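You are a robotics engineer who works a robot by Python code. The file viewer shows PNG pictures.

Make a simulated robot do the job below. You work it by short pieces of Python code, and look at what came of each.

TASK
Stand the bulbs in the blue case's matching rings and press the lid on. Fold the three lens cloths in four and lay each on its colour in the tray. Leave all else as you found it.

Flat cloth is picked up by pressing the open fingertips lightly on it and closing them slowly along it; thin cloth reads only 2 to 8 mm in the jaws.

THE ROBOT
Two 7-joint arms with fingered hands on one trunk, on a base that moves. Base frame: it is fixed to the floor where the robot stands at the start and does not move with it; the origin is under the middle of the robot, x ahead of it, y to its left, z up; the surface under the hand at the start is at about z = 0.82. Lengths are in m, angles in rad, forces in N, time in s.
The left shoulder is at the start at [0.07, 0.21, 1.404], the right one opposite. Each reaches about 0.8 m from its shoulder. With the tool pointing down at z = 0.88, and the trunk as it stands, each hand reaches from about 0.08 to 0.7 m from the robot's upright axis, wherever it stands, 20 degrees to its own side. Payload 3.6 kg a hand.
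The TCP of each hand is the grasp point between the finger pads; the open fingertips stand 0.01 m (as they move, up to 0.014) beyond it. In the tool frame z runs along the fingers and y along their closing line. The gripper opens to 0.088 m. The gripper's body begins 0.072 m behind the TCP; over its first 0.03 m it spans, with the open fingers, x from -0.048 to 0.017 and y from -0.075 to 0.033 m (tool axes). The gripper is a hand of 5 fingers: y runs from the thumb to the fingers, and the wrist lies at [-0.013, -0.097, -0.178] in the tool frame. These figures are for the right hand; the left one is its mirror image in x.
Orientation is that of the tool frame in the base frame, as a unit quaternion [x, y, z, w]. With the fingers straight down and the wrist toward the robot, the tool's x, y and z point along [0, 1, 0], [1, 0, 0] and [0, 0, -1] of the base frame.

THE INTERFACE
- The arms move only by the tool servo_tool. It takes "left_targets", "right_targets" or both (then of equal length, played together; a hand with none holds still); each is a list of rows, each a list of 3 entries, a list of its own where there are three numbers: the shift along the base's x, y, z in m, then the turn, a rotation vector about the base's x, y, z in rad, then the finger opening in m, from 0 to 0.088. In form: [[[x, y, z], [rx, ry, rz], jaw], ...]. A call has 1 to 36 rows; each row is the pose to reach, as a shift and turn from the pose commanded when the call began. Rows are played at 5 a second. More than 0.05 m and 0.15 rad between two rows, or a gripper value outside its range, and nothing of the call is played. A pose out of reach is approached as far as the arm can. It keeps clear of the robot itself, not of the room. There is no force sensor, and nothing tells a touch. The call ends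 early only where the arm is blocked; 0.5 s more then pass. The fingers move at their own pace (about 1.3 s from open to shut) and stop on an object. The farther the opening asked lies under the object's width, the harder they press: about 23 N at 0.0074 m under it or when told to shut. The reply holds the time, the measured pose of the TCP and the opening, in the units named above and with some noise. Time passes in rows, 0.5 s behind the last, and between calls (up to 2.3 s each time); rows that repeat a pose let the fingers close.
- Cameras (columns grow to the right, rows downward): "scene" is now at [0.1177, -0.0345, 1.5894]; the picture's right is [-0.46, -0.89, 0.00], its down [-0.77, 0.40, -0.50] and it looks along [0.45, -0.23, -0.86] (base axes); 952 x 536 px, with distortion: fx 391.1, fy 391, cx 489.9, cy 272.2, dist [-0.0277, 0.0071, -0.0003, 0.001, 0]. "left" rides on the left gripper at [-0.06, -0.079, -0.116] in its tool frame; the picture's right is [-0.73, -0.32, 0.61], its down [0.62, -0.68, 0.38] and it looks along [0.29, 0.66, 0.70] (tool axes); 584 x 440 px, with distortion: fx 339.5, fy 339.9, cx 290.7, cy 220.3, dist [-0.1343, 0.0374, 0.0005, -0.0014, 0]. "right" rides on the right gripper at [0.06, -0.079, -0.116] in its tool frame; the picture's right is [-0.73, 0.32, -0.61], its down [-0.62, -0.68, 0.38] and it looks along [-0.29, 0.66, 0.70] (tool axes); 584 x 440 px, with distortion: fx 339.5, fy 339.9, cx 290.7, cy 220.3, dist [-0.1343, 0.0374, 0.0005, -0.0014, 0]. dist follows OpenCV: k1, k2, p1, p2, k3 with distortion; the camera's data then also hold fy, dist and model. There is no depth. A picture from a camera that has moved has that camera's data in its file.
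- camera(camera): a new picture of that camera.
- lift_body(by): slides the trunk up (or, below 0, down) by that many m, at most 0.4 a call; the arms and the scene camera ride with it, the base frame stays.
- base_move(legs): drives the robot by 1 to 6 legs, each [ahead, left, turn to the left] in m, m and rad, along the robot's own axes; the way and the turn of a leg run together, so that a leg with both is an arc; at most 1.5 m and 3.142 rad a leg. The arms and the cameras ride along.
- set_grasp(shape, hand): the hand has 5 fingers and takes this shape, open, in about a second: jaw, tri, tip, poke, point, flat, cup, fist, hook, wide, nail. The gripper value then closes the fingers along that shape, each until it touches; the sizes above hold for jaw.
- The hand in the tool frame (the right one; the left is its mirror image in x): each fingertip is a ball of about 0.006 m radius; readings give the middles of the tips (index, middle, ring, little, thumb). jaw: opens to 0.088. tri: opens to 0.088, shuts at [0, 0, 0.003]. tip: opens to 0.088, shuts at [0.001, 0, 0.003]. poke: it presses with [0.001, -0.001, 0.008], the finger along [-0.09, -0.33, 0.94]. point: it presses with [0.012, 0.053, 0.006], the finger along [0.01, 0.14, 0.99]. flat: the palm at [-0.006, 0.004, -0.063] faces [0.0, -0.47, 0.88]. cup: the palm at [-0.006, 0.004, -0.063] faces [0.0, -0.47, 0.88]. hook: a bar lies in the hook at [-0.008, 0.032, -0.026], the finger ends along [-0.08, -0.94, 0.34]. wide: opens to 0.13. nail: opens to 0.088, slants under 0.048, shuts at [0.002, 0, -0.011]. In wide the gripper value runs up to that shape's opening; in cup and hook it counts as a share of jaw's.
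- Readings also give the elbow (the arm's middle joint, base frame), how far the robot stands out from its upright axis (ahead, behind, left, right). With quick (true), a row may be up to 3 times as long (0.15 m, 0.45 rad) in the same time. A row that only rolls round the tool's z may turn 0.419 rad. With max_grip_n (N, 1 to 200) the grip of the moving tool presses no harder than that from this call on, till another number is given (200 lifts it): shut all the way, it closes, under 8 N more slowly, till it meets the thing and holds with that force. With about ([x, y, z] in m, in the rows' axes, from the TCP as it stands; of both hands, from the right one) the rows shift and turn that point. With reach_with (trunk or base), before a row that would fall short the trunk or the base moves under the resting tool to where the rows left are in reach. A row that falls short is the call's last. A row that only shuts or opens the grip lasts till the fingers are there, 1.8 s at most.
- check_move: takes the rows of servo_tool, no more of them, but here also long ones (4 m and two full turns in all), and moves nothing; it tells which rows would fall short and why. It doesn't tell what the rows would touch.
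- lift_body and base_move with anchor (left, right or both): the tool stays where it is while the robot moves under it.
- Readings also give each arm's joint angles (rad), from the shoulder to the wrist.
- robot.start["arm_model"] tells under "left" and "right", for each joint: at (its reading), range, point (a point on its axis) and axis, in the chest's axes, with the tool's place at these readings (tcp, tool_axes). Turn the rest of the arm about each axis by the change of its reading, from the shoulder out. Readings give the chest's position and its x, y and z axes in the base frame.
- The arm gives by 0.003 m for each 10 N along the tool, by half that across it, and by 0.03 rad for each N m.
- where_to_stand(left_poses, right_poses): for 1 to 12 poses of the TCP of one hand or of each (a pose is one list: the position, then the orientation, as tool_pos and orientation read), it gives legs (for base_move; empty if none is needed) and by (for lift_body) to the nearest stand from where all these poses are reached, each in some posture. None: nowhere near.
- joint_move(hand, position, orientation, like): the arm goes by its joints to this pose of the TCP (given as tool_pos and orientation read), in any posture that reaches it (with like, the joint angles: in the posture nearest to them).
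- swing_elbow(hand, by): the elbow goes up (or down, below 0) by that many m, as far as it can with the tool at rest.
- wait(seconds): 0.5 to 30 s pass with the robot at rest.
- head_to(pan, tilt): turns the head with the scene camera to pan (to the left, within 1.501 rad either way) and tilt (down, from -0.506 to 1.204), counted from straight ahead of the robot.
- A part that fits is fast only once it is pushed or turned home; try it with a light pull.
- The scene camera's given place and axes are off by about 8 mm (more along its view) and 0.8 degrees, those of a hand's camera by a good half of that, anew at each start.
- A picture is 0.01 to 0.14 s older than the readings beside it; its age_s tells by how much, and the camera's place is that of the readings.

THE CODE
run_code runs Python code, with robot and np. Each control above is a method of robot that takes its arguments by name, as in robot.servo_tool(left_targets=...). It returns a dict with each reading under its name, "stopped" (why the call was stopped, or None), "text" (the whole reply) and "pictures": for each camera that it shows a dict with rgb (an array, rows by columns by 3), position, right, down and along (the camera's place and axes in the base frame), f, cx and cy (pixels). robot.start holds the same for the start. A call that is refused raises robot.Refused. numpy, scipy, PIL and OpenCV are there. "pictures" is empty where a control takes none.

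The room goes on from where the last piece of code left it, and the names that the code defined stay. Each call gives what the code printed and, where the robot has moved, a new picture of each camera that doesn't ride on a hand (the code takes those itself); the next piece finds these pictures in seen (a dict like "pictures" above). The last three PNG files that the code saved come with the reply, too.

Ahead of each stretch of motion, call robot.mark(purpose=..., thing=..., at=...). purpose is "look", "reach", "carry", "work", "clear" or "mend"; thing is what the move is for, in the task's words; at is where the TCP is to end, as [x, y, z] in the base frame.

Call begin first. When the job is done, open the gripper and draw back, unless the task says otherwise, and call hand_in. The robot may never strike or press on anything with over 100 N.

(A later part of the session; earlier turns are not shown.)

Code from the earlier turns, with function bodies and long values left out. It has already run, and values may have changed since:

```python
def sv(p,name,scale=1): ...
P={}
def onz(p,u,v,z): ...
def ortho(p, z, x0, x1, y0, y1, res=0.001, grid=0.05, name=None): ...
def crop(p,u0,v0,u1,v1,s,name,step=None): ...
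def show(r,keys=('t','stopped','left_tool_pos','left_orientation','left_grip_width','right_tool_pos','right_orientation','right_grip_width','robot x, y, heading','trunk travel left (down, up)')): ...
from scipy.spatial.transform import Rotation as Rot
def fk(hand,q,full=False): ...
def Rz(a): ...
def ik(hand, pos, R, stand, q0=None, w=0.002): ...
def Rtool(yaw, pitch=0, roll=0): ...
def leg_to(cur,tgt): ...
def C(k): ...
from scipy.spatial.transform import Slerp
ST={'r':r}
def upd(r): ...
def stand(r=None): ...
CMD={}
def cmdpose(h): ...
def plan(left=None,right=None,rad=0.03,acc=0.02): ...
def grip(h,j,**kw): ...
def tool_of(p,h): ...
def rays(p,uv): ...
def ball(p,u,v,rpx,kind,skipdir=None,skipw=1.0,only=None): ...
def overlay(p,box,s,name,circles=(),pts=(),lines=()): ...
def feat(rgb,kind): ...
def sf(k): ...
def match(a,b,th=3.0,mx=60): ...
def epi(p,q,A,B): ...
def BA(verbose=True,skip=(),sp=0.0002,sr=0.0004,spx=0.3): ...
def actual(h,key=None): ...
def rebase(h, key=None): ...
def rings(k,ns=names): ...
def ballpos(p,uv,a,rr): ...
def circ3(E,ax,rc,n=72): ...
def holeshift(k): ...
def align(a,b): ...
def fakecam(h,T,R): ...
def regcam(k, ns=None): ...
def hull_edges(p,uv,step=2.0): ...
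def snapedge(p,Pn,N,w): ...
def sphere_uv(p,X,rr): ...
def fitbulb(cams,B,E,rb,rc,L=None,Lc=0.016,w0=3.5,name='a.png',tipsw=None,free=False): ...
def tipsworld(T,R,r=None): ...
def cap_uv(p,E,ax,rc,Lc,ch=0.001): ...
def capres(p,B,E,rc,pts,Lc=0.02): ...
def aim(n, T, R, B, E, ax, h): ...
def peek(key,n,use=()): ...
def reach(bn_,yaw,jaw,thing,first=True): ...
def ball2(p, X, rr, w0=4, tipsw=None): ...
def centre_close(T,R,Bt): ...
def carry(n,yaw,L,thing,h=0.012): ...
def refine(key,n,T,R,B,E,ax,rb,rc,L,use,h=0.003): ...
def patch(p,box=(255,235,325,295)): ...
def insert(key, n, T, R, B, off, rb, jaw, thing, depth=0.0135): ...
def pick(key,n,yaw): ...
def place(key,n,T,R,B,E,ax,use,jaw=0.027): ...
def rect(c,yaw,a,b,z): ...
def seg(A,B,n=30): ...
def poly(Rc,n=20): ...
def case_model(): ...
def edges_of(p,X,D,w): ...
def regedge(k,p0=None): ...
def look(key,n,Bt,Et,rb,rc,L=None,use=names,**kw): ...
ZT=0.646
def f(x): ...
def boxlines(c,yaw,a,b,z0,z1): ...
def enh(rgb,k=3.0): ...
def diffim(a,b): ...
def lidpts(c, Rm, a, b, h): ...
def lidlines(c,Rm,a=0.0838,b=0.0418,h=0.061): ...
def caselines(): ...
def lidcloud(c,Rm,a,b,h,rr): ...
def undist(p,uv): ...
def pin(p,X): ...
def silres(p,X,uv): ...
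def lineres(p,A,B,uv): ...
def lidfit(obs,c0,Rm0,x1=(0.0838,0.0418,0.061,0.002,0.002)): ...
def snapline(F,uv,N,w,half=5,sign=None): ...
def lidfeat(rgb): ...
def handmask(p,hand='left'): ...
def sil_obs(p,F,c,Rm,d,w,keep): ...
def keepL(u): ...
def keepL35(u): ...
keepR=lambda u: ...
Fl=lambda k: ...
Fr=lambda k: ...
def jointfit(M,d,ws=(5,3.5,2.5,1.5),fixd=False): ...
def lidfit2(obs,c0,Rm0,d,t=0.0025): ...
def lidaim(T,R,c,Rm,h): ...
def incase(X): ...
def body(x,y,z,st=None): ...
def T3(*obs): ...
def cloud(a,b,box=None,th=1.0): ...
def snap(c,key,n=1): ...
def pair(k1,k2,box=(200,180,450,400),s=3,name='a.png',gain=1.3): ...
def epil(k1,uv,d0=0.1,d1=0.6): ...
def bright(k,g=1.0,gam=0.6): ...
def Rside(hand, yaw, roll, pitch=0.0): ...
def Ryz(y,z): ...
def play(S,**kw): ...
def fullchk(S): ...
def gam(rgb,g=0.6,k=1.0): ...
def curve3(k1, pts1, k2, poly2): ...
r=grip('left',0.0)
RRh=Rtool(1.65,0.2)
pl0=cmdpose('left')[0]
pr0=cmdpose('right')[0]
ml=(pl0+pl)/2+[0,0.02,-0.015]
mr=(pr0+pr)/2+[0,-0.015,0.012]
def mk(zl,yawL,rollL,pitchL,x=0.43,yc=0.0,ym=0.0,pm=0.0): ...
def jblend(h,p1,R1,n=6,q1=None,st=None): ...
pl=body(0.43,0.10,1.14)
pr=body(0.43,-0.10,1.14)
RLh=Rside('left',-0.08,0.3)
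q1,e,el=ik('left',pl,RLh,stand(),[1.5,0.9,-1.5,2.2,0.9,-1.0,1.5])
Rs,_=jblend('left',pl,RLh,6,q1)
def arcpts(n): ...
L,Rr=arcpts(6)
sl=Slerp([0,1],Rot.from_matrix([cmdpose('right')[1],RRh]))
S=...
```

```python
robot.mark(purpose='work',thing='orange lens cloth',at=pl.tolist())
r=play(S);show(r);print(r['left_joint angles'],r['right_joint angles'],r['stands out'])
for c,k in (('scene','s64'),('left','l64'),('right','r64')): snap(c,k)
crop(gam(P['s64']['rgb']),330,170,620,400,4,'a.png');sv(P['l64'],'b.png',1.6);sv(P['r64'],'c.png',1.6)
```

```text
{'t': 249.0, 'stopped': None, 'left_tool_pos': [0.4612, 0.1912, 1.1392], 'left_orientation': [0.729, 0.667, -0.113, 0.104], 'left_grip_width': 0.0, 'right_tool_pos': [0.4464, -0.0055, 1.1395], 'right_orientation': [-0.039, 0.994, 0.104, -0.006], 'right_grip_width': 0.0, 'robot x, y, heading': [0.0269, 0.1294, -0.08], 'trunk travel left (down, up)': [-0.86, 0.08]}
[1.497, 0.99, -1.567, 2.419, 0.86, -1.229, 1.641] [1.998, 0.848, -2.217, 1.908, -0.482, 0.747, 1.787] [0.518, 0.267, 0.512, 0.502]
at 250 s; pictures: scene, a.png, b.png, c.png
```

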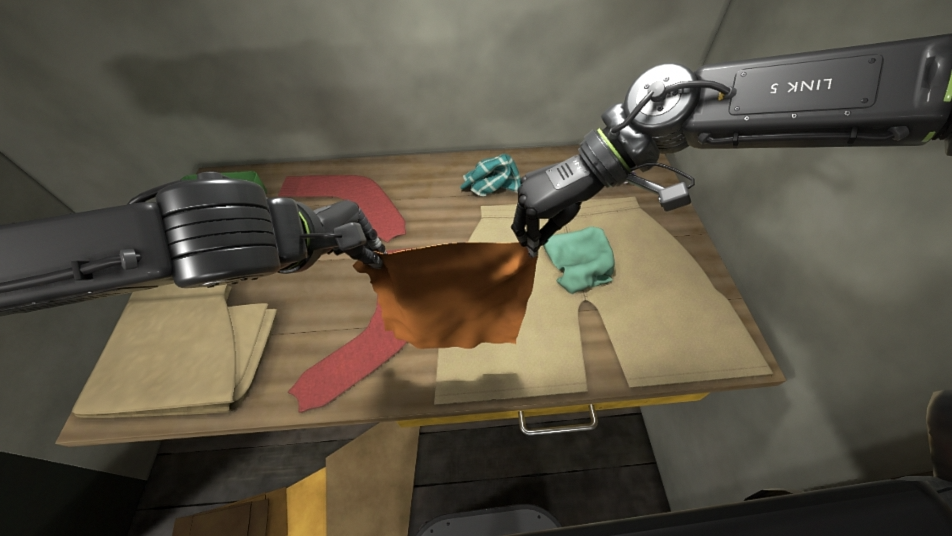

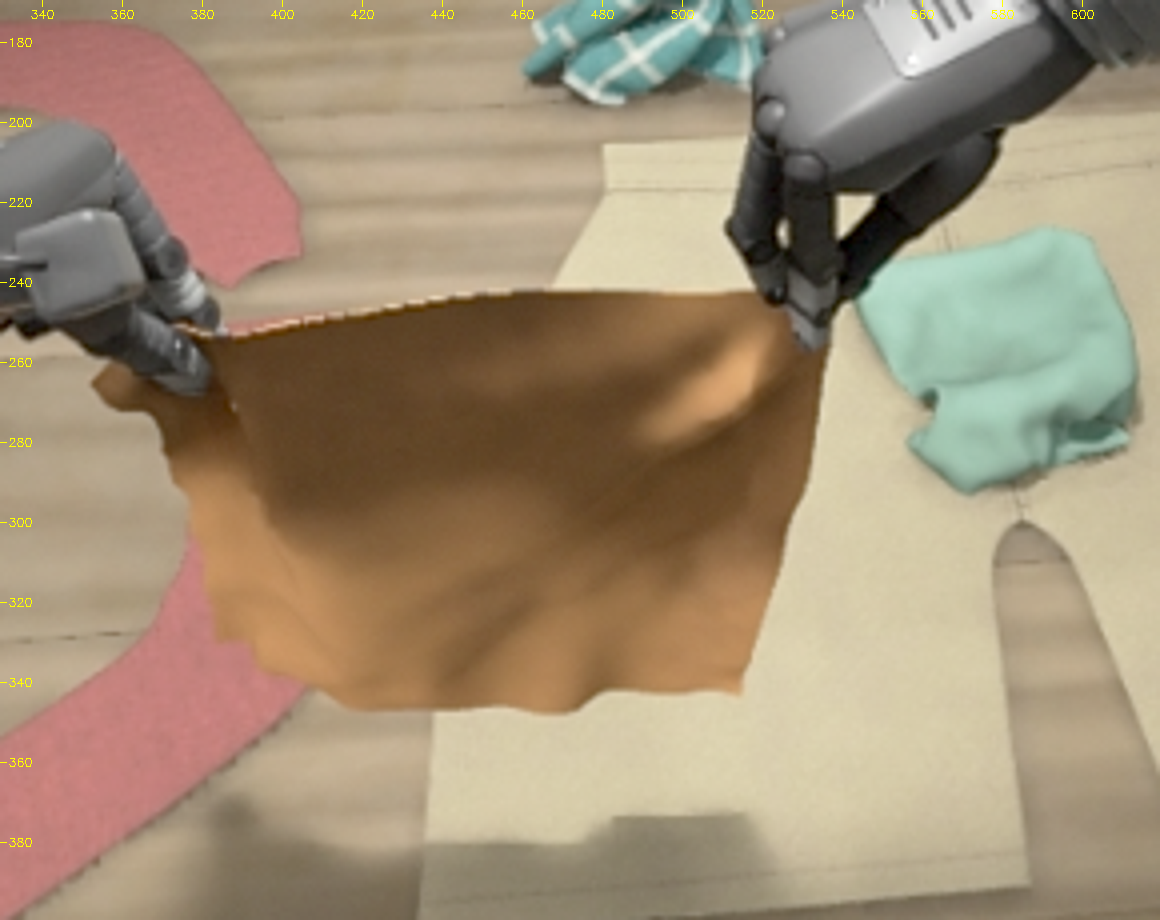

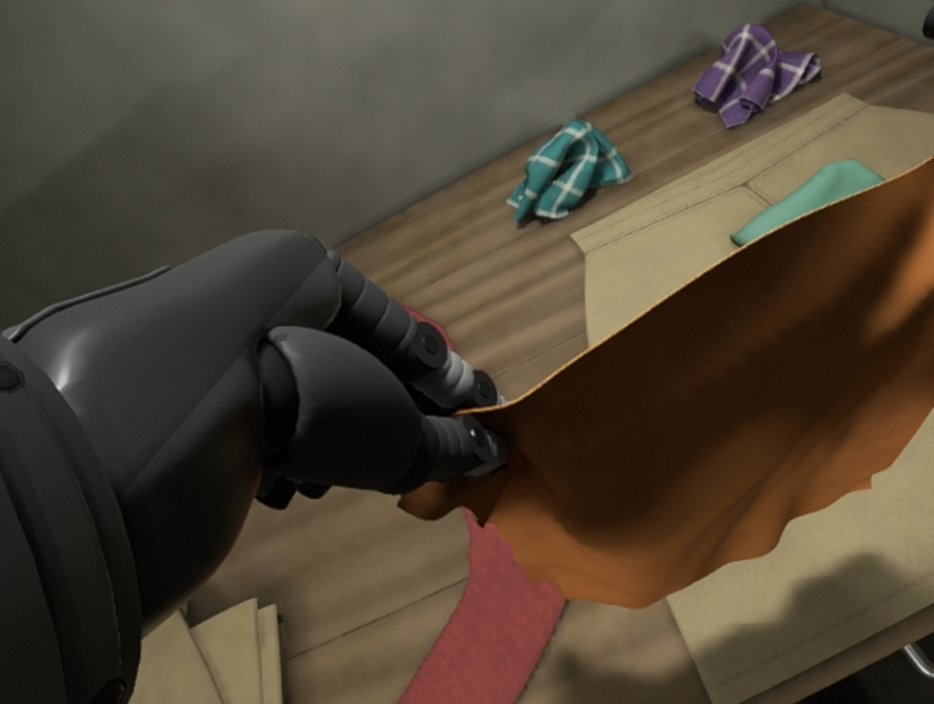

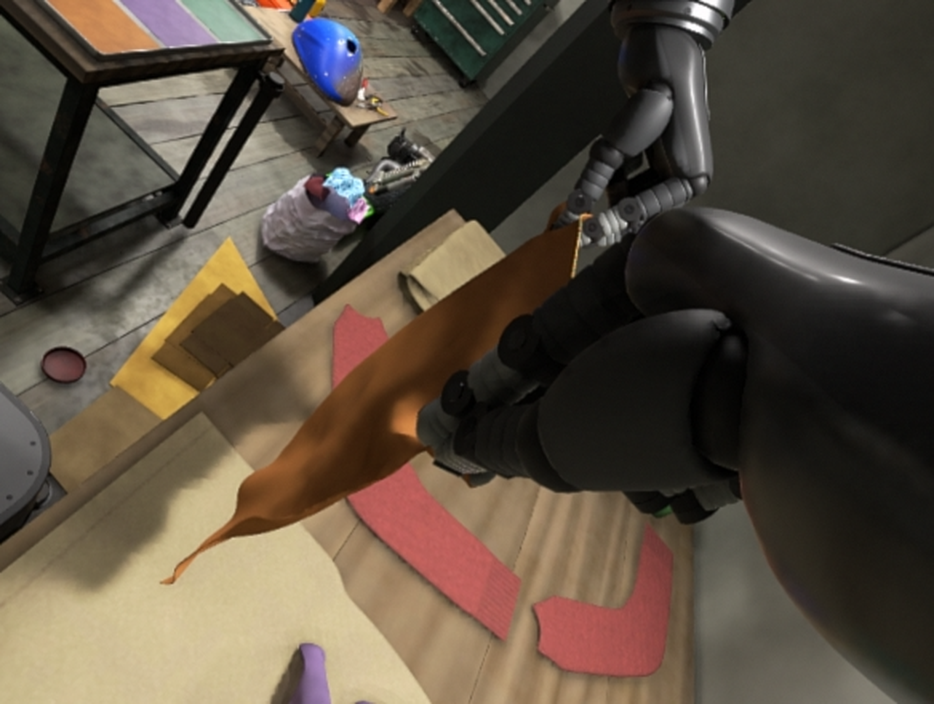

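```python
TL,RLa=tool_of(P['l64'],'left');TR,RRa=tool_of(P['r64'],'right');print(TL,TR,np.linalg.norm(TL-TR))
B_,e=T3(('s64',353,265),('l64',250,316));print('B',B_,e,(B_-TL).round(3))
print('D',T3(('s64',515,342),('r64',102,364)),T3(('s64',515,342),('l64',545,304)))
print('C',T3(('s64',384,330),('l64',331,364)))
crop(gam(P['r64']['rgb']),230,240,350,330,8,'a.png');crop(gam(P['l64']['rgb']),220,220,420,400,5,'b.png')
sv(P['s44'],'c.png',1.5)
```

```text
[0.4615 0.1912 1.1397] [ 0.4469 -0.0037  1.141 ] 0.19540597269505577
B [0.4457 0.2123 1.156 ] 1.1 [-0.016  0.021  0.016]
D (array([0.4281, 0.0106, 0.9064]), np.float64(0.0)) (array([0.4259, 0.0118, 0.9094]), np.float64(1.1))
C (array([0.4904, 0.2263, 0.913 ]), np.float64(1.4))
at 250 s; pictures: a.png, b.png, c.png
```

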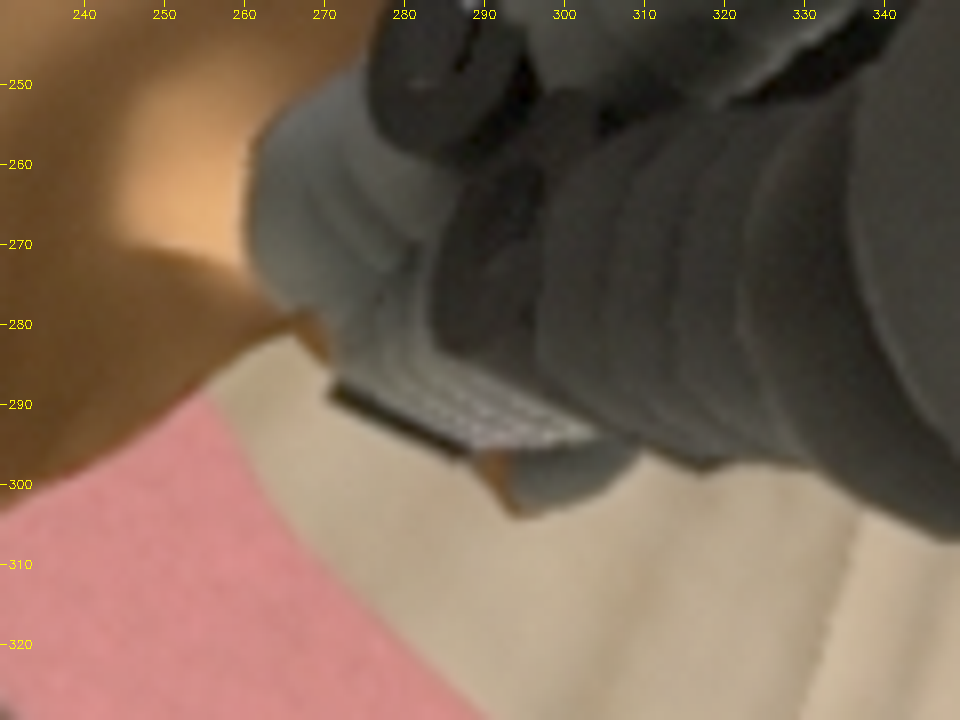

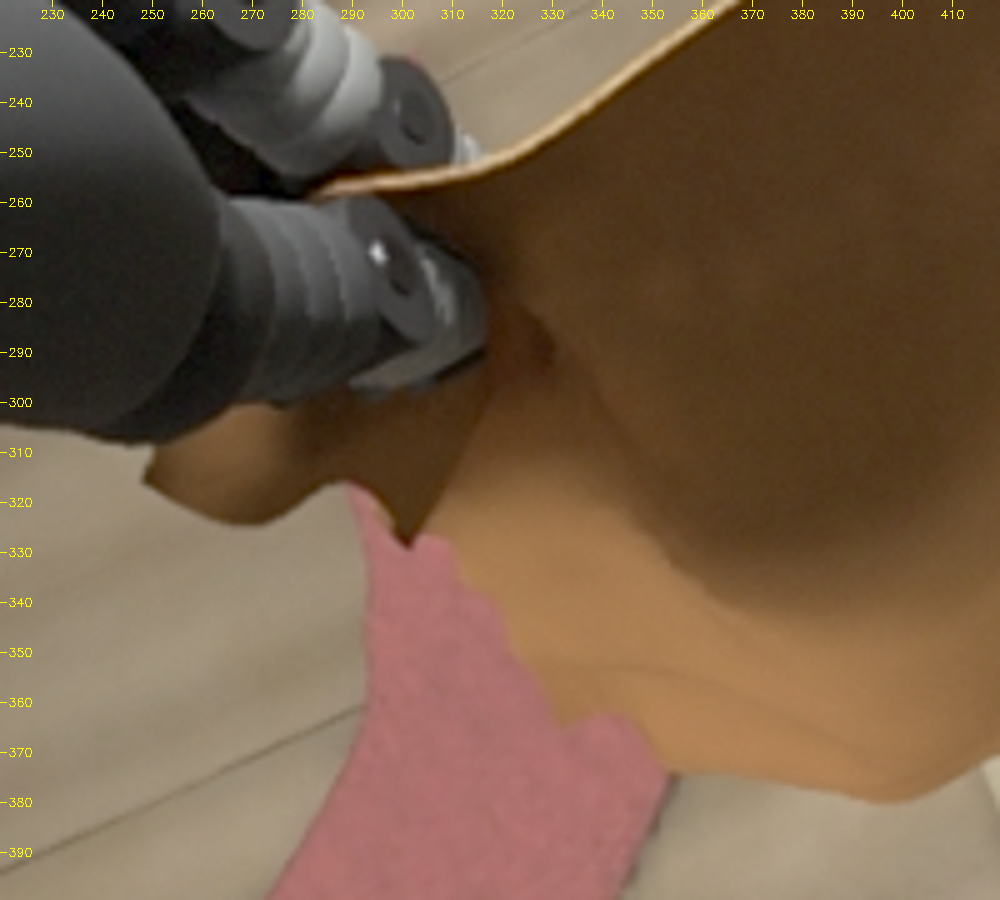

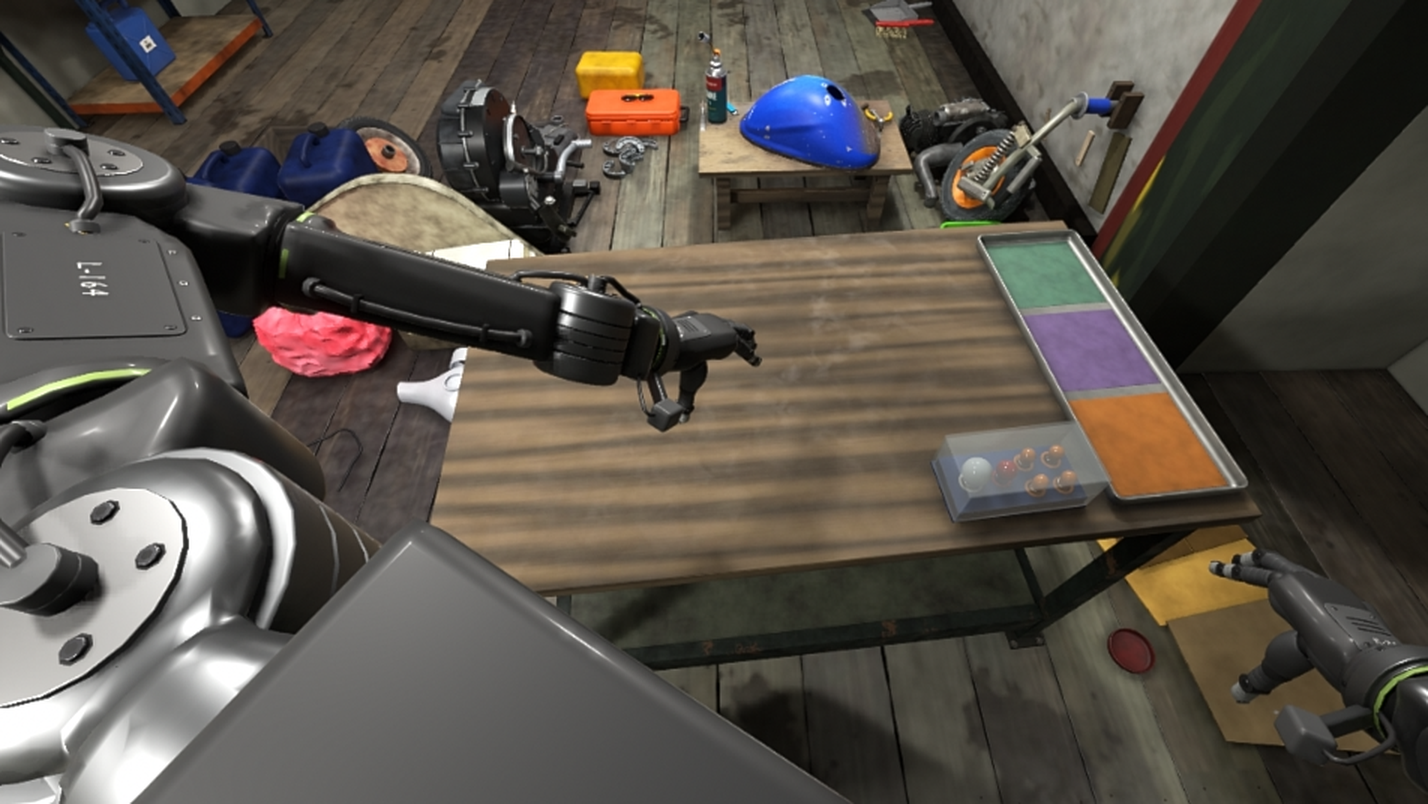

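```python
p=C('s44')
for uv in [(370,397),(600,372),(838,345),(707,147),(326,174)]: print(uv,onz(p,*uv,ZT).round(3))
ortho(p,ZT+0.003,-0.6,-0.05,0.58,1.22,0.0007,0.05,'a.png')
for st in [(-0.68,0.30,np.pi/2,1.12)]:
  for y,z in ((0.90,0.90),(0.76,0.76),(0.88,0.66)):
    for h,x,R in (('left',-0.79,Rside('left',np.pi/2,0.3)),('right',-0.59,Rtool(np.pi/2+1.73,0.2))):
        q,e,el=ik(h,(x,y,z),R,st,ST['r'][h+'_joint angles']);print(h,y,z,q.round(2),round(e,4),el.round(2))
```

```text
(370, 397) [-0.989  0.622  0.646]
(600, 372) [-0.595  0.613  0.646]
(838, 345) [-0.149  0.602  0.646]
(707, 147) [-0.127  1.178  0.646]
(326, 174) [-1.124  1.205  0.646]
left 0.9 0.9 [ 1.47  0.74 -1.61  1.71  1.01 -0.92  1.25] 0.0 [-1.08  0.62  1.1 ]
right 0.9 0.9 [ 1.56  0.43 -1.84  0.88 -0.53  1.23  1.59] 0.0 [-0.37  0.66  1.11]
left 0.76 0.76 [ 0.85  0.89 -1.41  2.08  0.38 -1.    1.51] 0.0 [-1.11  0.54  0.98]
right 0.76 0.76 [ 1.13  0.76 -1.59  1.54 -1.01  0.86  1.78] 0.0 [-0.28  0.59  1.02]
left 0.88 0.66 [ 0.68  0.52 -1.11  1.32  0.51 -0.7   1.  ] 0.0 [-1.02  0.56  0.91]
right 0.88 0.66 [ 1.05  0.11 -1.58  0.2  -0.72  1.22  1.13] 0.0153 [-0.47  0.64  0.97]
at 250 s; pictures: a.png
```

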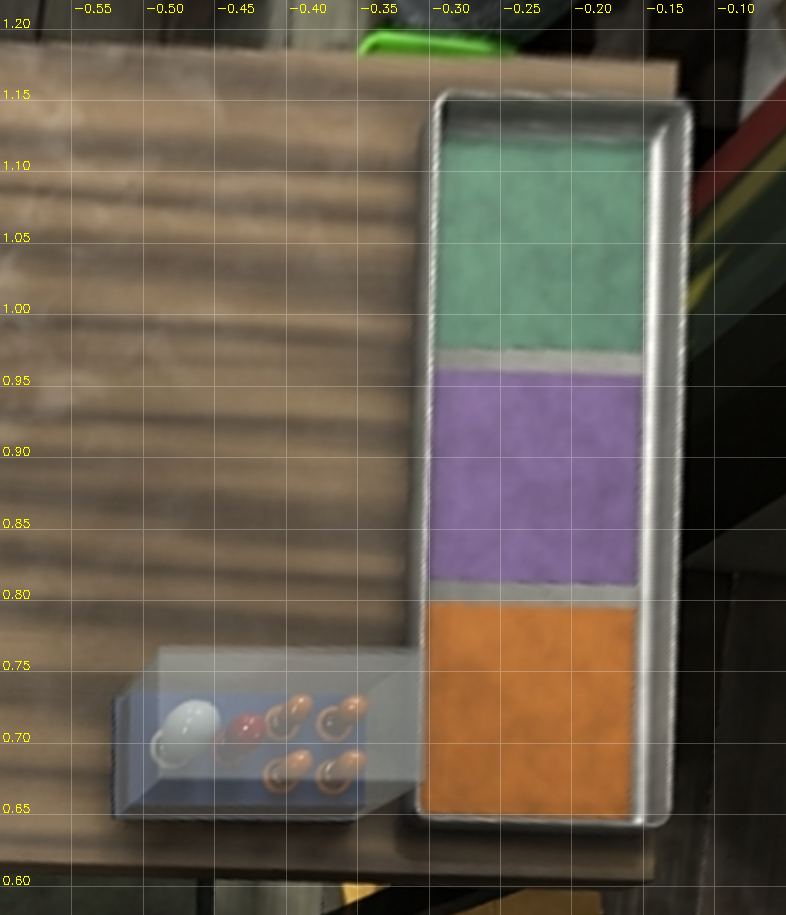

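```python
cur=stand()[:3];w1=(-0.47,0.11,0.5);w2=(-0.68,0.31,1.55)
legs=[leg_to(cur,w1),leg_to(w1,w2)];print(legs)
robot.mark(purpose='carry',thing='orange lens cloth',at=[-0.68,0.74,0.92])
r=upd(robot.base_move(legs=legs));CMD.clear();show(r)
if not r['stopped']:
    r=upd(robot.lift_body(by=-0.21));CMD.clear();show(r);print(r['chest position'],r['stands out'])
for c,k in (('scene','s65'),('left','l65'),('right','r65')): snap(c,k)
sv(P['l65'],'b.png',1.4);sv(P['r65'],'c.png',1.4)
```

```text
[[-0.4969642330536127, 0.08580761381552125, 0.58], [0.06487129687020382, 0.2967553138486997, 1.05]]
{'t': 255.6, 'stopped': None, 'left_tool_pos': [-0.7749, 0.7383, 1.1402], 'left_orientation': [0.012, 0.988, 0.002, 0.151], 'left_grip_width': 0.0, 'right_tool_pos': [-0.5776, 0.735, 1.1381], 'right_orientation': [0.753, -0.65, -0.068, 0.078], 'right_grip_width': 0.0, 'robot x, y, heading': [-0.6814, 0.3029, 1.561], 'trunk travel left (down, up)': [-0.86, 0.08]}
{'t': 258.9, 'stopped': None, 'left_tool_pos': [-0.7764, 0.7385, 0.9318], 'left_orientation': [0.01, 0.989, 0.004, 0.151], 'left_grip_width': 0.0, 'right_tool_pos': [-0.5796, 0.7341, 0.931], 'right_orientation': [0.754, -0.649, -0.069, 0.079], 'right_grip_width': 0.0, 'robot x, y, heading': [-0.6813, 0.3029, 1.561], 'trunk travel left (down, up)': [-0.65, 0.29]}
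[-0.6828, 0.3066, 1.1125] [0.517, 0.267, 0.512, 0.503]
at 259 s; pictures: scene, b.png, c.png
```

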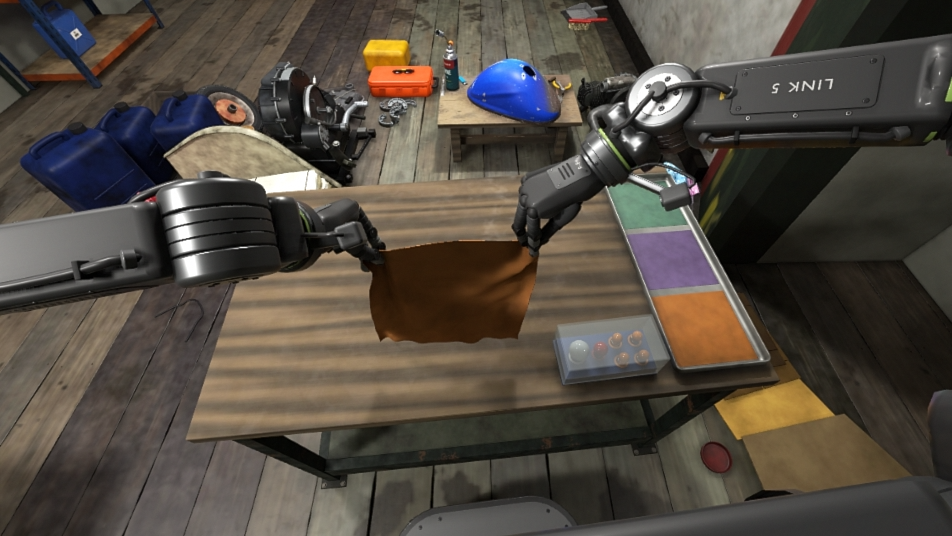

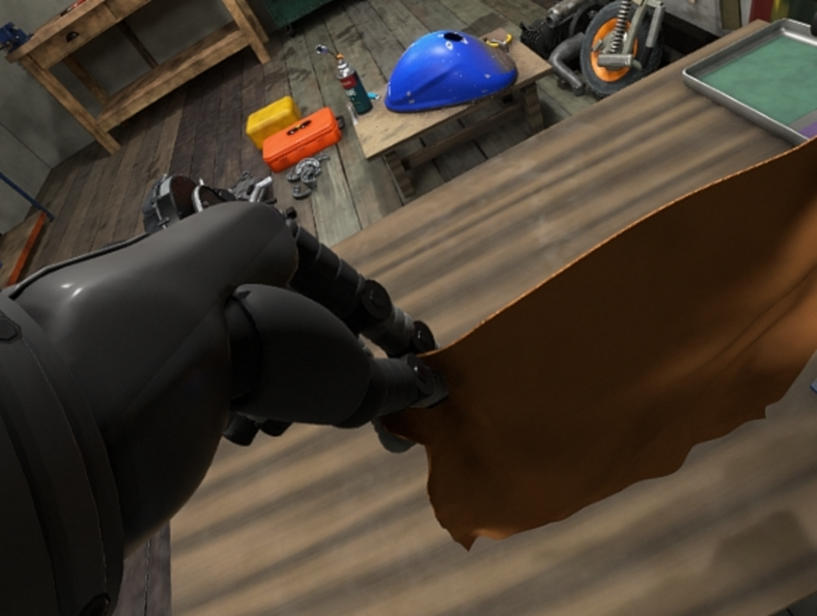

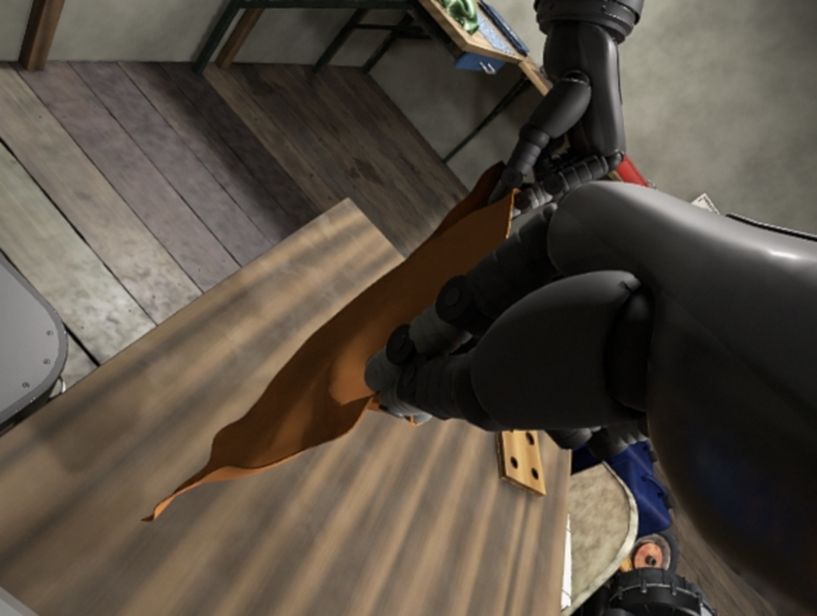

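```python
RLc=cmdpose('left')[1];RRc=cmdpose('right')[1]
xl,xr=-0.80,-0.598
pts=[(0.875,0.91,0.035),(0.865,0.865,0.02),(0.69,0.735,0.02)]
robot.mark(purpose='work',thing='orange lens cloth',at=[xl,0.69,0.735])
S=plan(left=[((xl,y,z),RLc,0.0,v) for y,z,v in pts],right=[((xr,y,z),RRc,0.0,v) for y,z,v in pts],rad=0.03,acc=0.01)
print(len(S['left']),fullchk(S))
r=play(S);show(r)
for c,k in (('scene','s66'),('left','l66'),('right','r66')): snap(c,k)
ortho(C('s66'),ZT+0.002,-0.92,-0.48,0.60,0.98,0.0005,0.05,'a.png')
sv(P['l66'],'b.png',1.4);sv(P['r66'],'c.png',1.4)
```

```text
20 every row is in reach
{'t': 263.8, 'stopped': None, 'left_tool_pos': [-0.7994, 0.6901, 0.7351], 'left_orientation': [0.011, 0.988, 0.003, 0.152], 'left_grip_width': 0.0, 'right_tool_pos': [-0.6, 0.6908, 0.7343], 'right_orientation': [0.754, -0.649, -0.068, 0.08], 'right_grip_width': 0.0, 'robot x, y, heading': [-0.6813, 0.3029, 1.561], 'trunk travel left (down, up)': [-0.65, 0.29]}
at 264 s; pictures: scene, a.png, b.png, c.png
```

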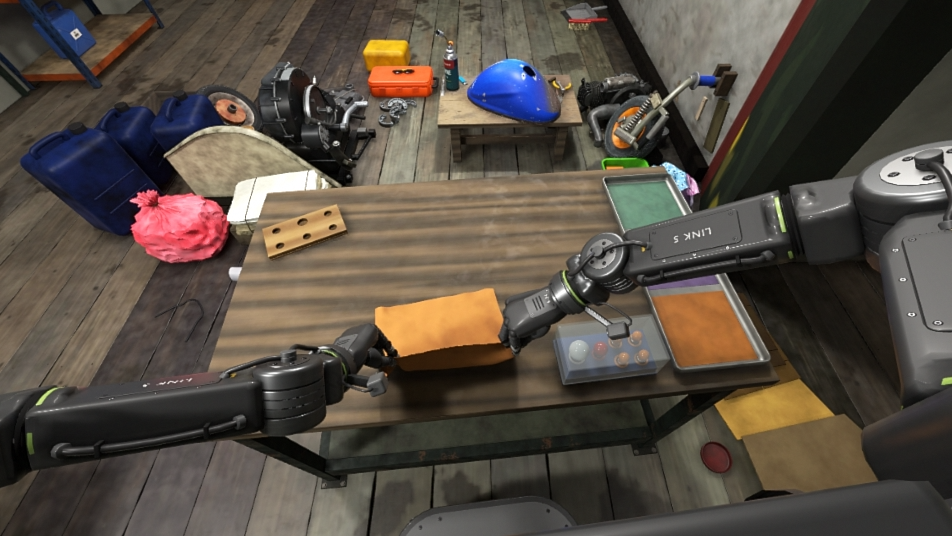

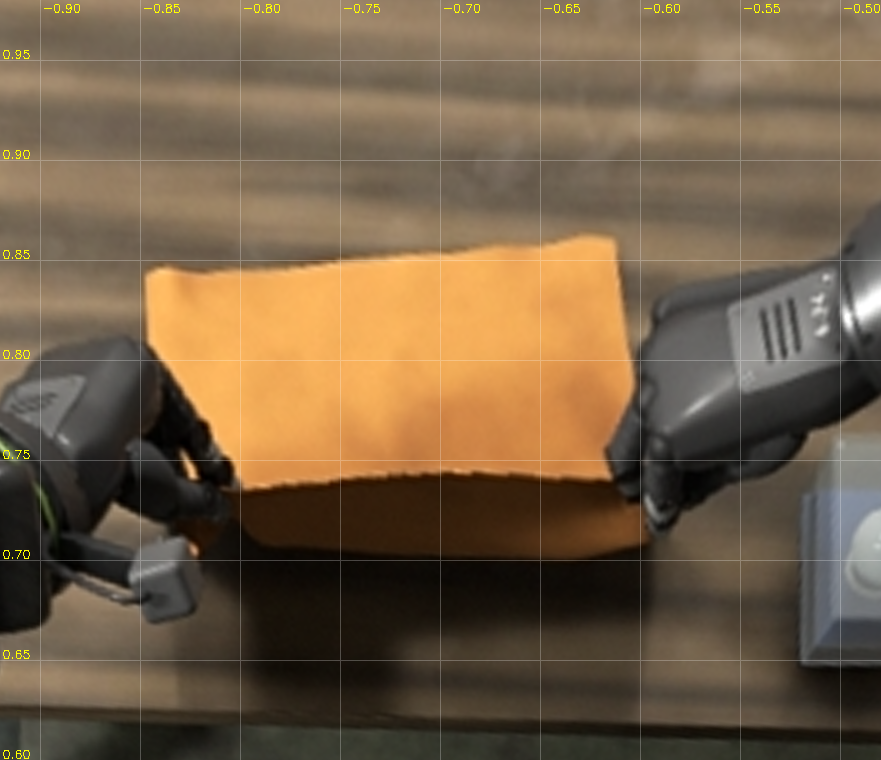

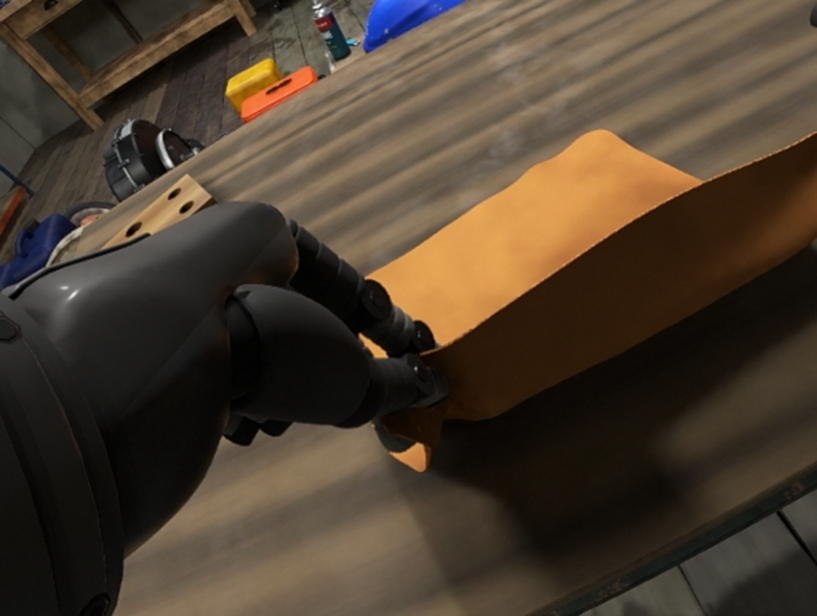

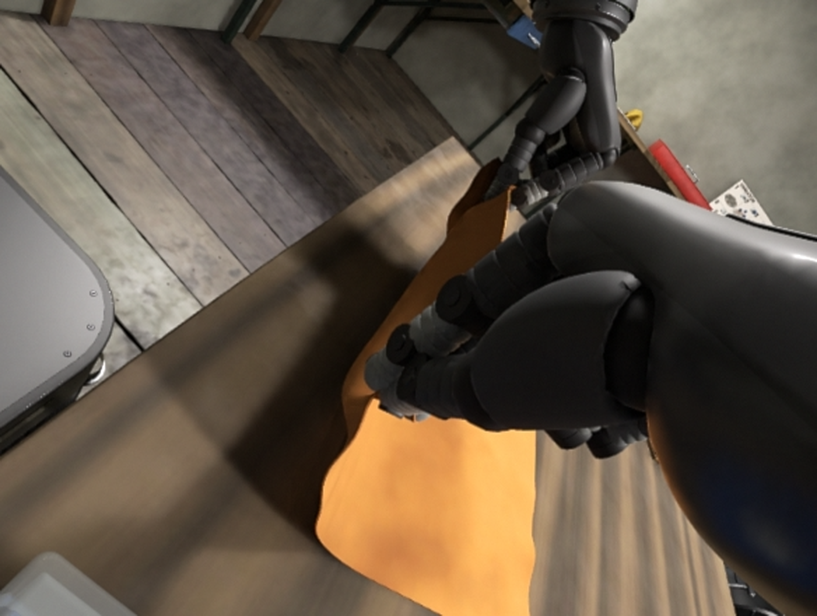

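```python
tl=np.array([-0.8245,0.8245,ZT+0.017]);tr=np.array([-0.624,0.849,ZT+0.016])
RLf=Rside('left',1.561+0.05,0.3,-0.35);RRf=Rz(0.05)@RRc
def foldarc(p0,p1,zs=(0.735,0.70),fr=(0.42,0.82)):
    return [np.r_[(p0+(p1-p0)*f)[:2],z] for f,z in zip(fr,zs)]+[p1]
A=foldarc(cmdpose('left')[0],tl);B=foldarc(cmdpose('right')[0],tr)
sl=Slerp([0,1],Rot.from_matrix([RLc,RLf]))
robot.mark(purpose='work',thing='orange lens cloth',at=tl.tolist())
S=plan(left=[(A[0],sl(0.4).as_matrix(),0,0.022),(A[1],sl(0.85).as_matrix(),0,0.022),(A[2],RLf,0,0.015)],right=[(B[0],RRc,0,0.022),(B[1],RRf,0,0.022),(B[2],RRf,0,0.015)],rad=0.04,acc=0.01)
t=fullchk(S);print(len(S['left']),t)
if t.startswith('every'):
    r=play(S);show(r)
    for c,k in (('scene','s67'),('left','l67'),('right','r67')): snap(c,k)
    print(tool_of(P['l67'],'left')[0],tool_of(P['r67'],'right')[0])
    ortho(C('s67'),ZT+0.003,-0.92,-0.48,0.60,0.98,0.0005,0.05,'a.png')
    sv(P['l67'],'b.png',1.6);sv(P['r67'],'c.png',1.6)
```

```text
11 every row is in reach
{'t': 266.8, 'stopped': None, 'left_tool_pos': [-0.8245, 0.8245, 0.661], 'left_orientation': [0.008, 0.974, -0.168, 0.15], 'left_grip_width': 0.0, 'right_tool_pos': [-0.6261, 0.8495, 0.6634], 'right_orientation': [0.77, -0.629, -0.069, 0.084], 'right_grip_width': 0.0, 'robot x, y, heading': [-0.6813, 0.3029, 1.561], 'trunk travel left (down, up)': [-0.65, 0.29]}
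[-0.8234  0.8258  0.6622] [-0.6256  0.851   0.663 ]
at 267 s; pictures: scene, a.png, b.png, c.png
```

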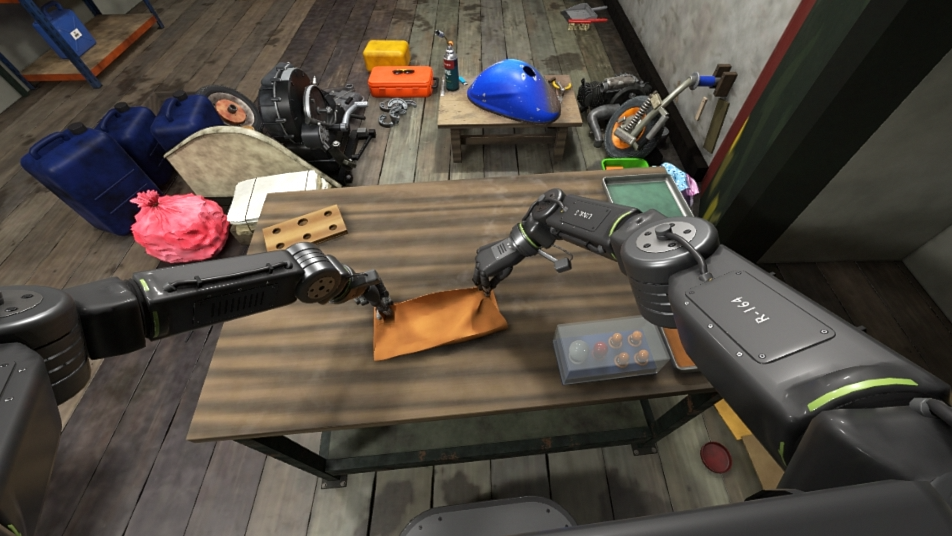

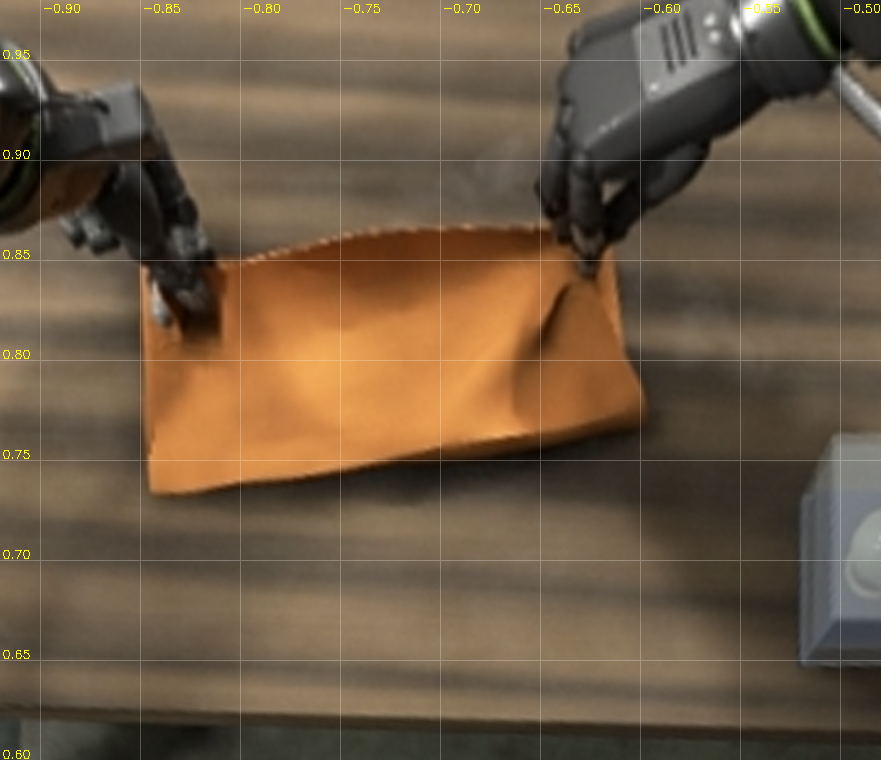

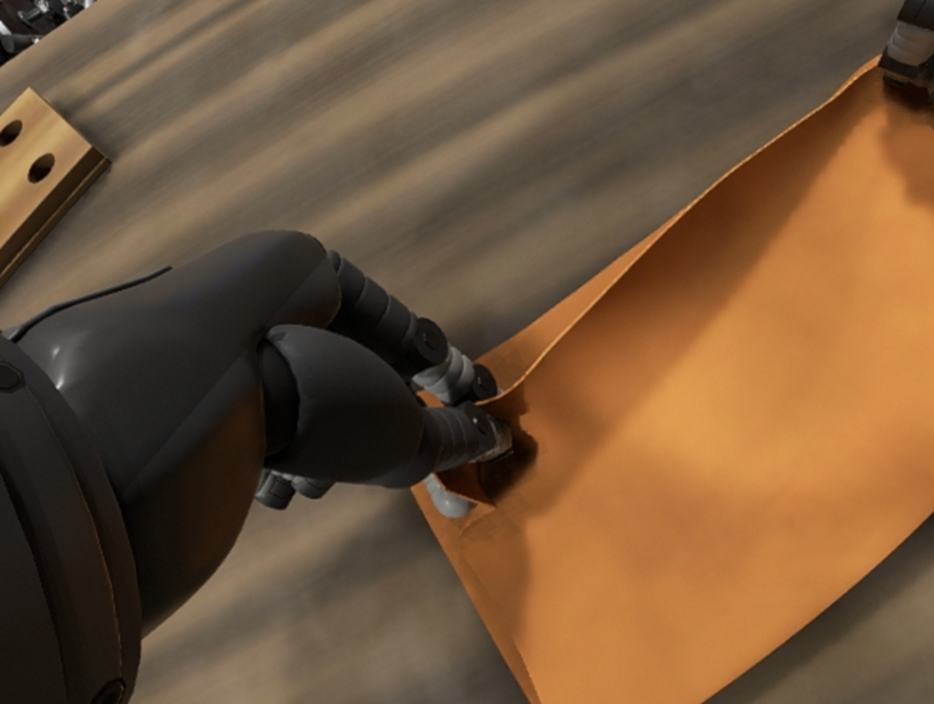

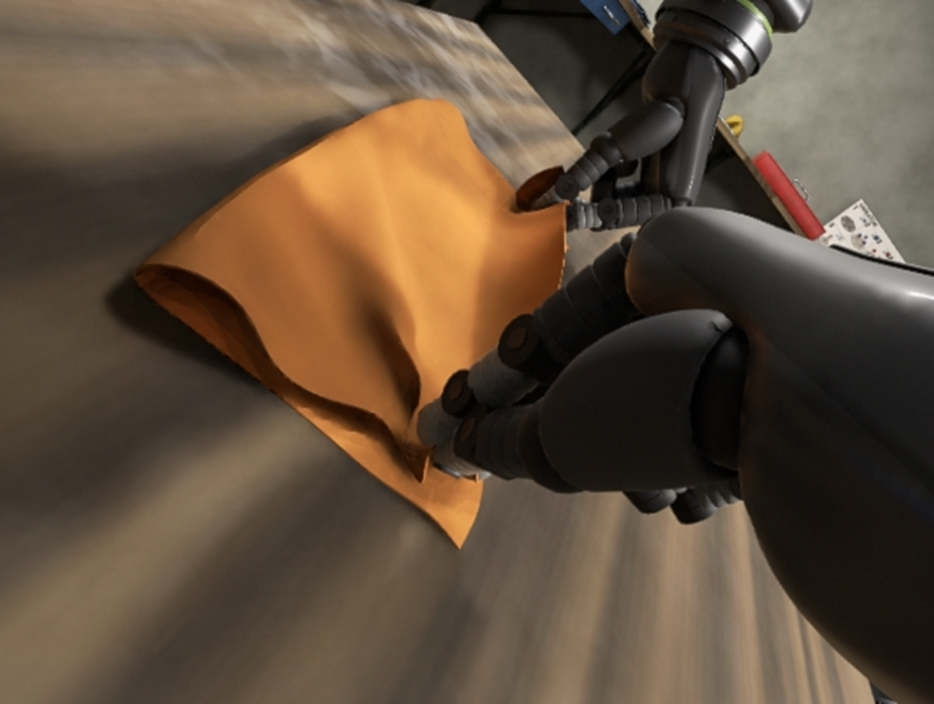

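```python
robot.mark(purpose='clear',thing='orange lens cloth',at=[-0.86,0.80,0.75])
pl,Rl=cmdpose('left');pr,Rr=cmdpose('right')
play({'left':[(pl,Rl,0.025)],'right':[(pr,Rr,0.025)]})
RL2=Rtool(0.07,0.15)   # left hand: closing along the strip, thumb outside
S=plan(left=[(pl+[-0.012,0.018,0.022],Rl,0.03,0.015),(pl+[-0.03,0.015,0.07],Rside('left',1.3,0.2,-0.2),0.04,0.04),((-0.865,0.785,0.75),RL2,0.045)],
       right=[(pr+[0.018,0.008,0.022],Rr,0.03,0.015),(pr+[0.04,-0.01,0.07],Rr,0.04,0.04),((-0.55,0.81,0.77),Rr,0.045)])
t=fullchk(S);print(len(S['left']),t)
if t.startswith('every'):
    r=play(S);show(r)
    for c,k in (('scene','s68'),('left','l68'),('right','r68')): snap(c,k)
    ortho(C('s68'),ZT+0.003,-0.92,-0.48,0.60,0.98,0.0005,0.05,'a.png')
    sv(P['l68'],'b.png',1.6);sv(P['r68'],'c.png',1.6)
```

```text
16 every row is in reach
{'t': 271.9, 'stopped': None, 'left_tool_pos': [-0.866, 0.7843, 0.7492], 'left_orientation': [0.681, 0.728, 0.054, 0.052], 'left_grip_width': 0.0433, 'right_tool_pos': [-0.5509, 0.8115, 0.7692], 'right_orientation': [0.768, -0.632, -0.066, 0.081], 'right_grip_width': 0.0437, 'robot x, y, heading': [-0.6813, 0.3029, 1.561], 'trunk travel left (down, up)': [-0.65, 0.29]}
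at 272 s; pictures: scene, a.png, b.png, c.png
```

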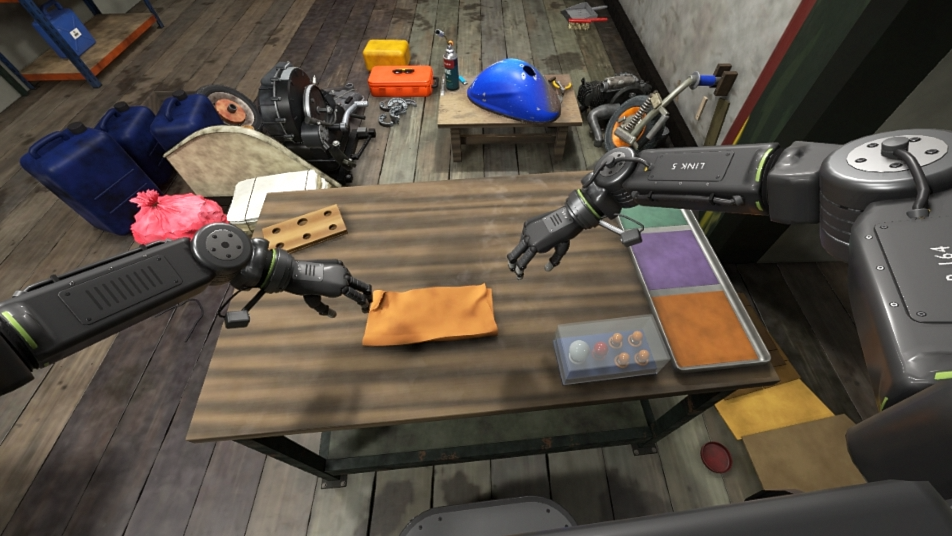

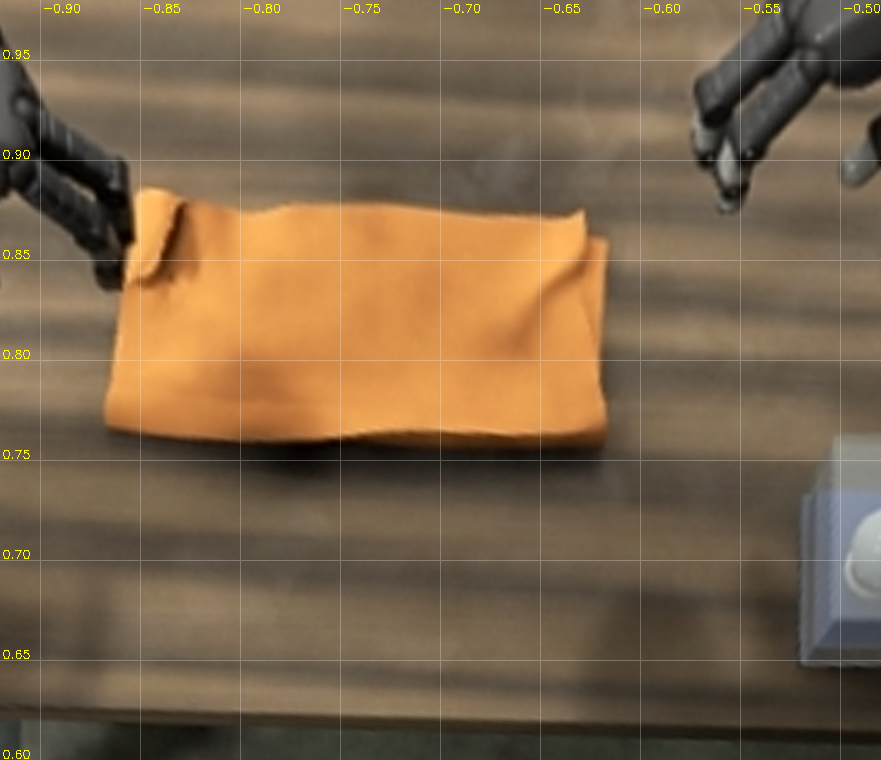

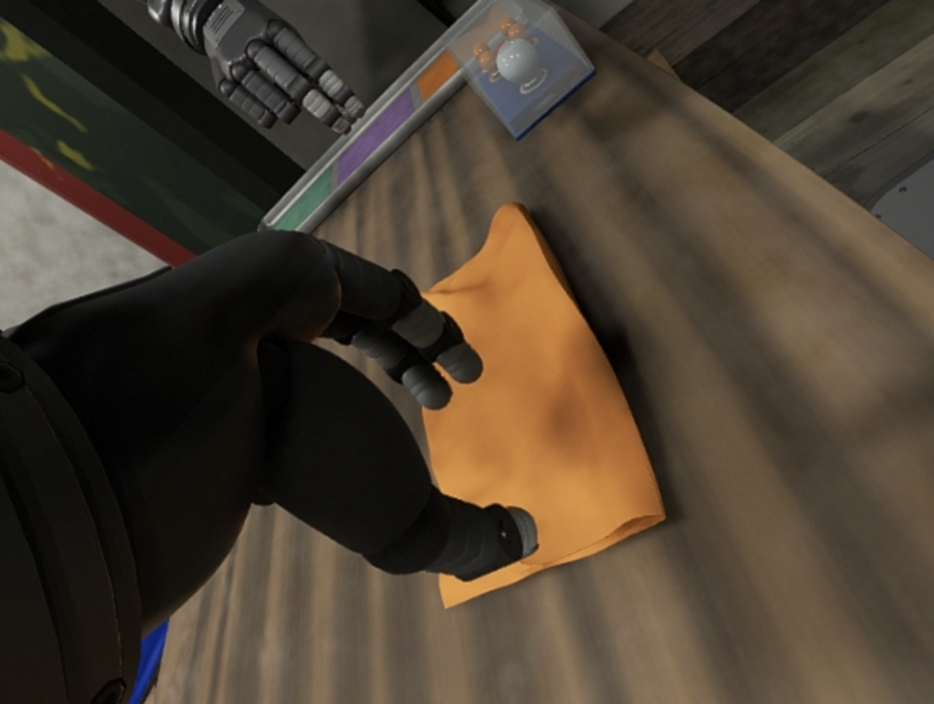

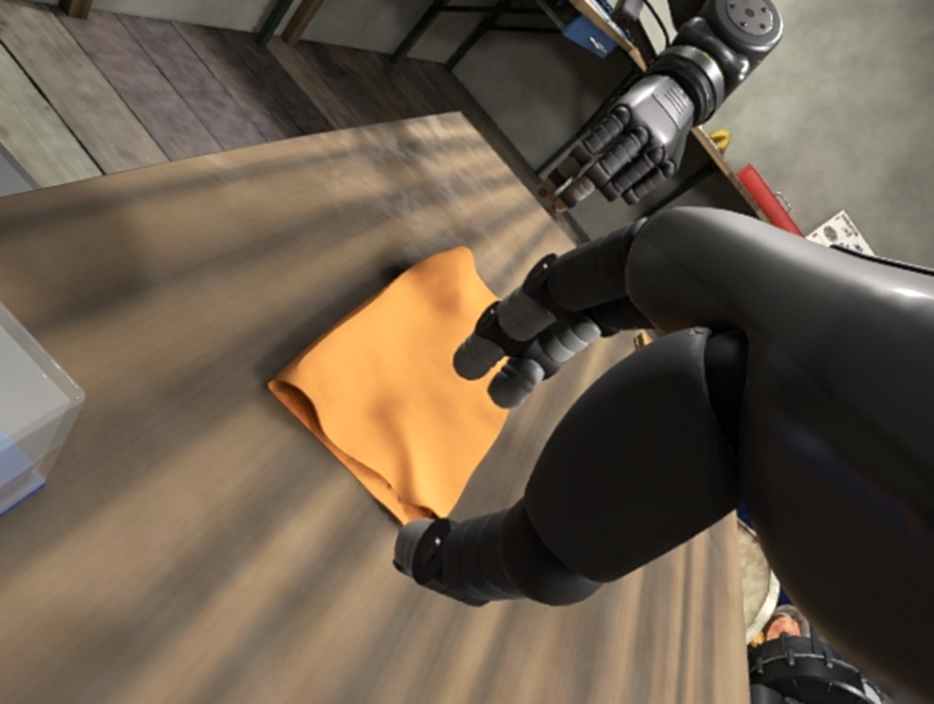

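```python
crop(gam(P['s68']['rgb'],0.9),345,270,425,355,10,'a.png')
crop(gam(P['l68']['rgb'],0.9),240,260,440,400,5,'b.png')
ortho(C('l68'),ZT+0.002,-0.92,-0.58,0.70,0.94,0.0004,0.05,'c.png')
```

```text
at 272 s; pictures: a.png, b.png, c.png
```

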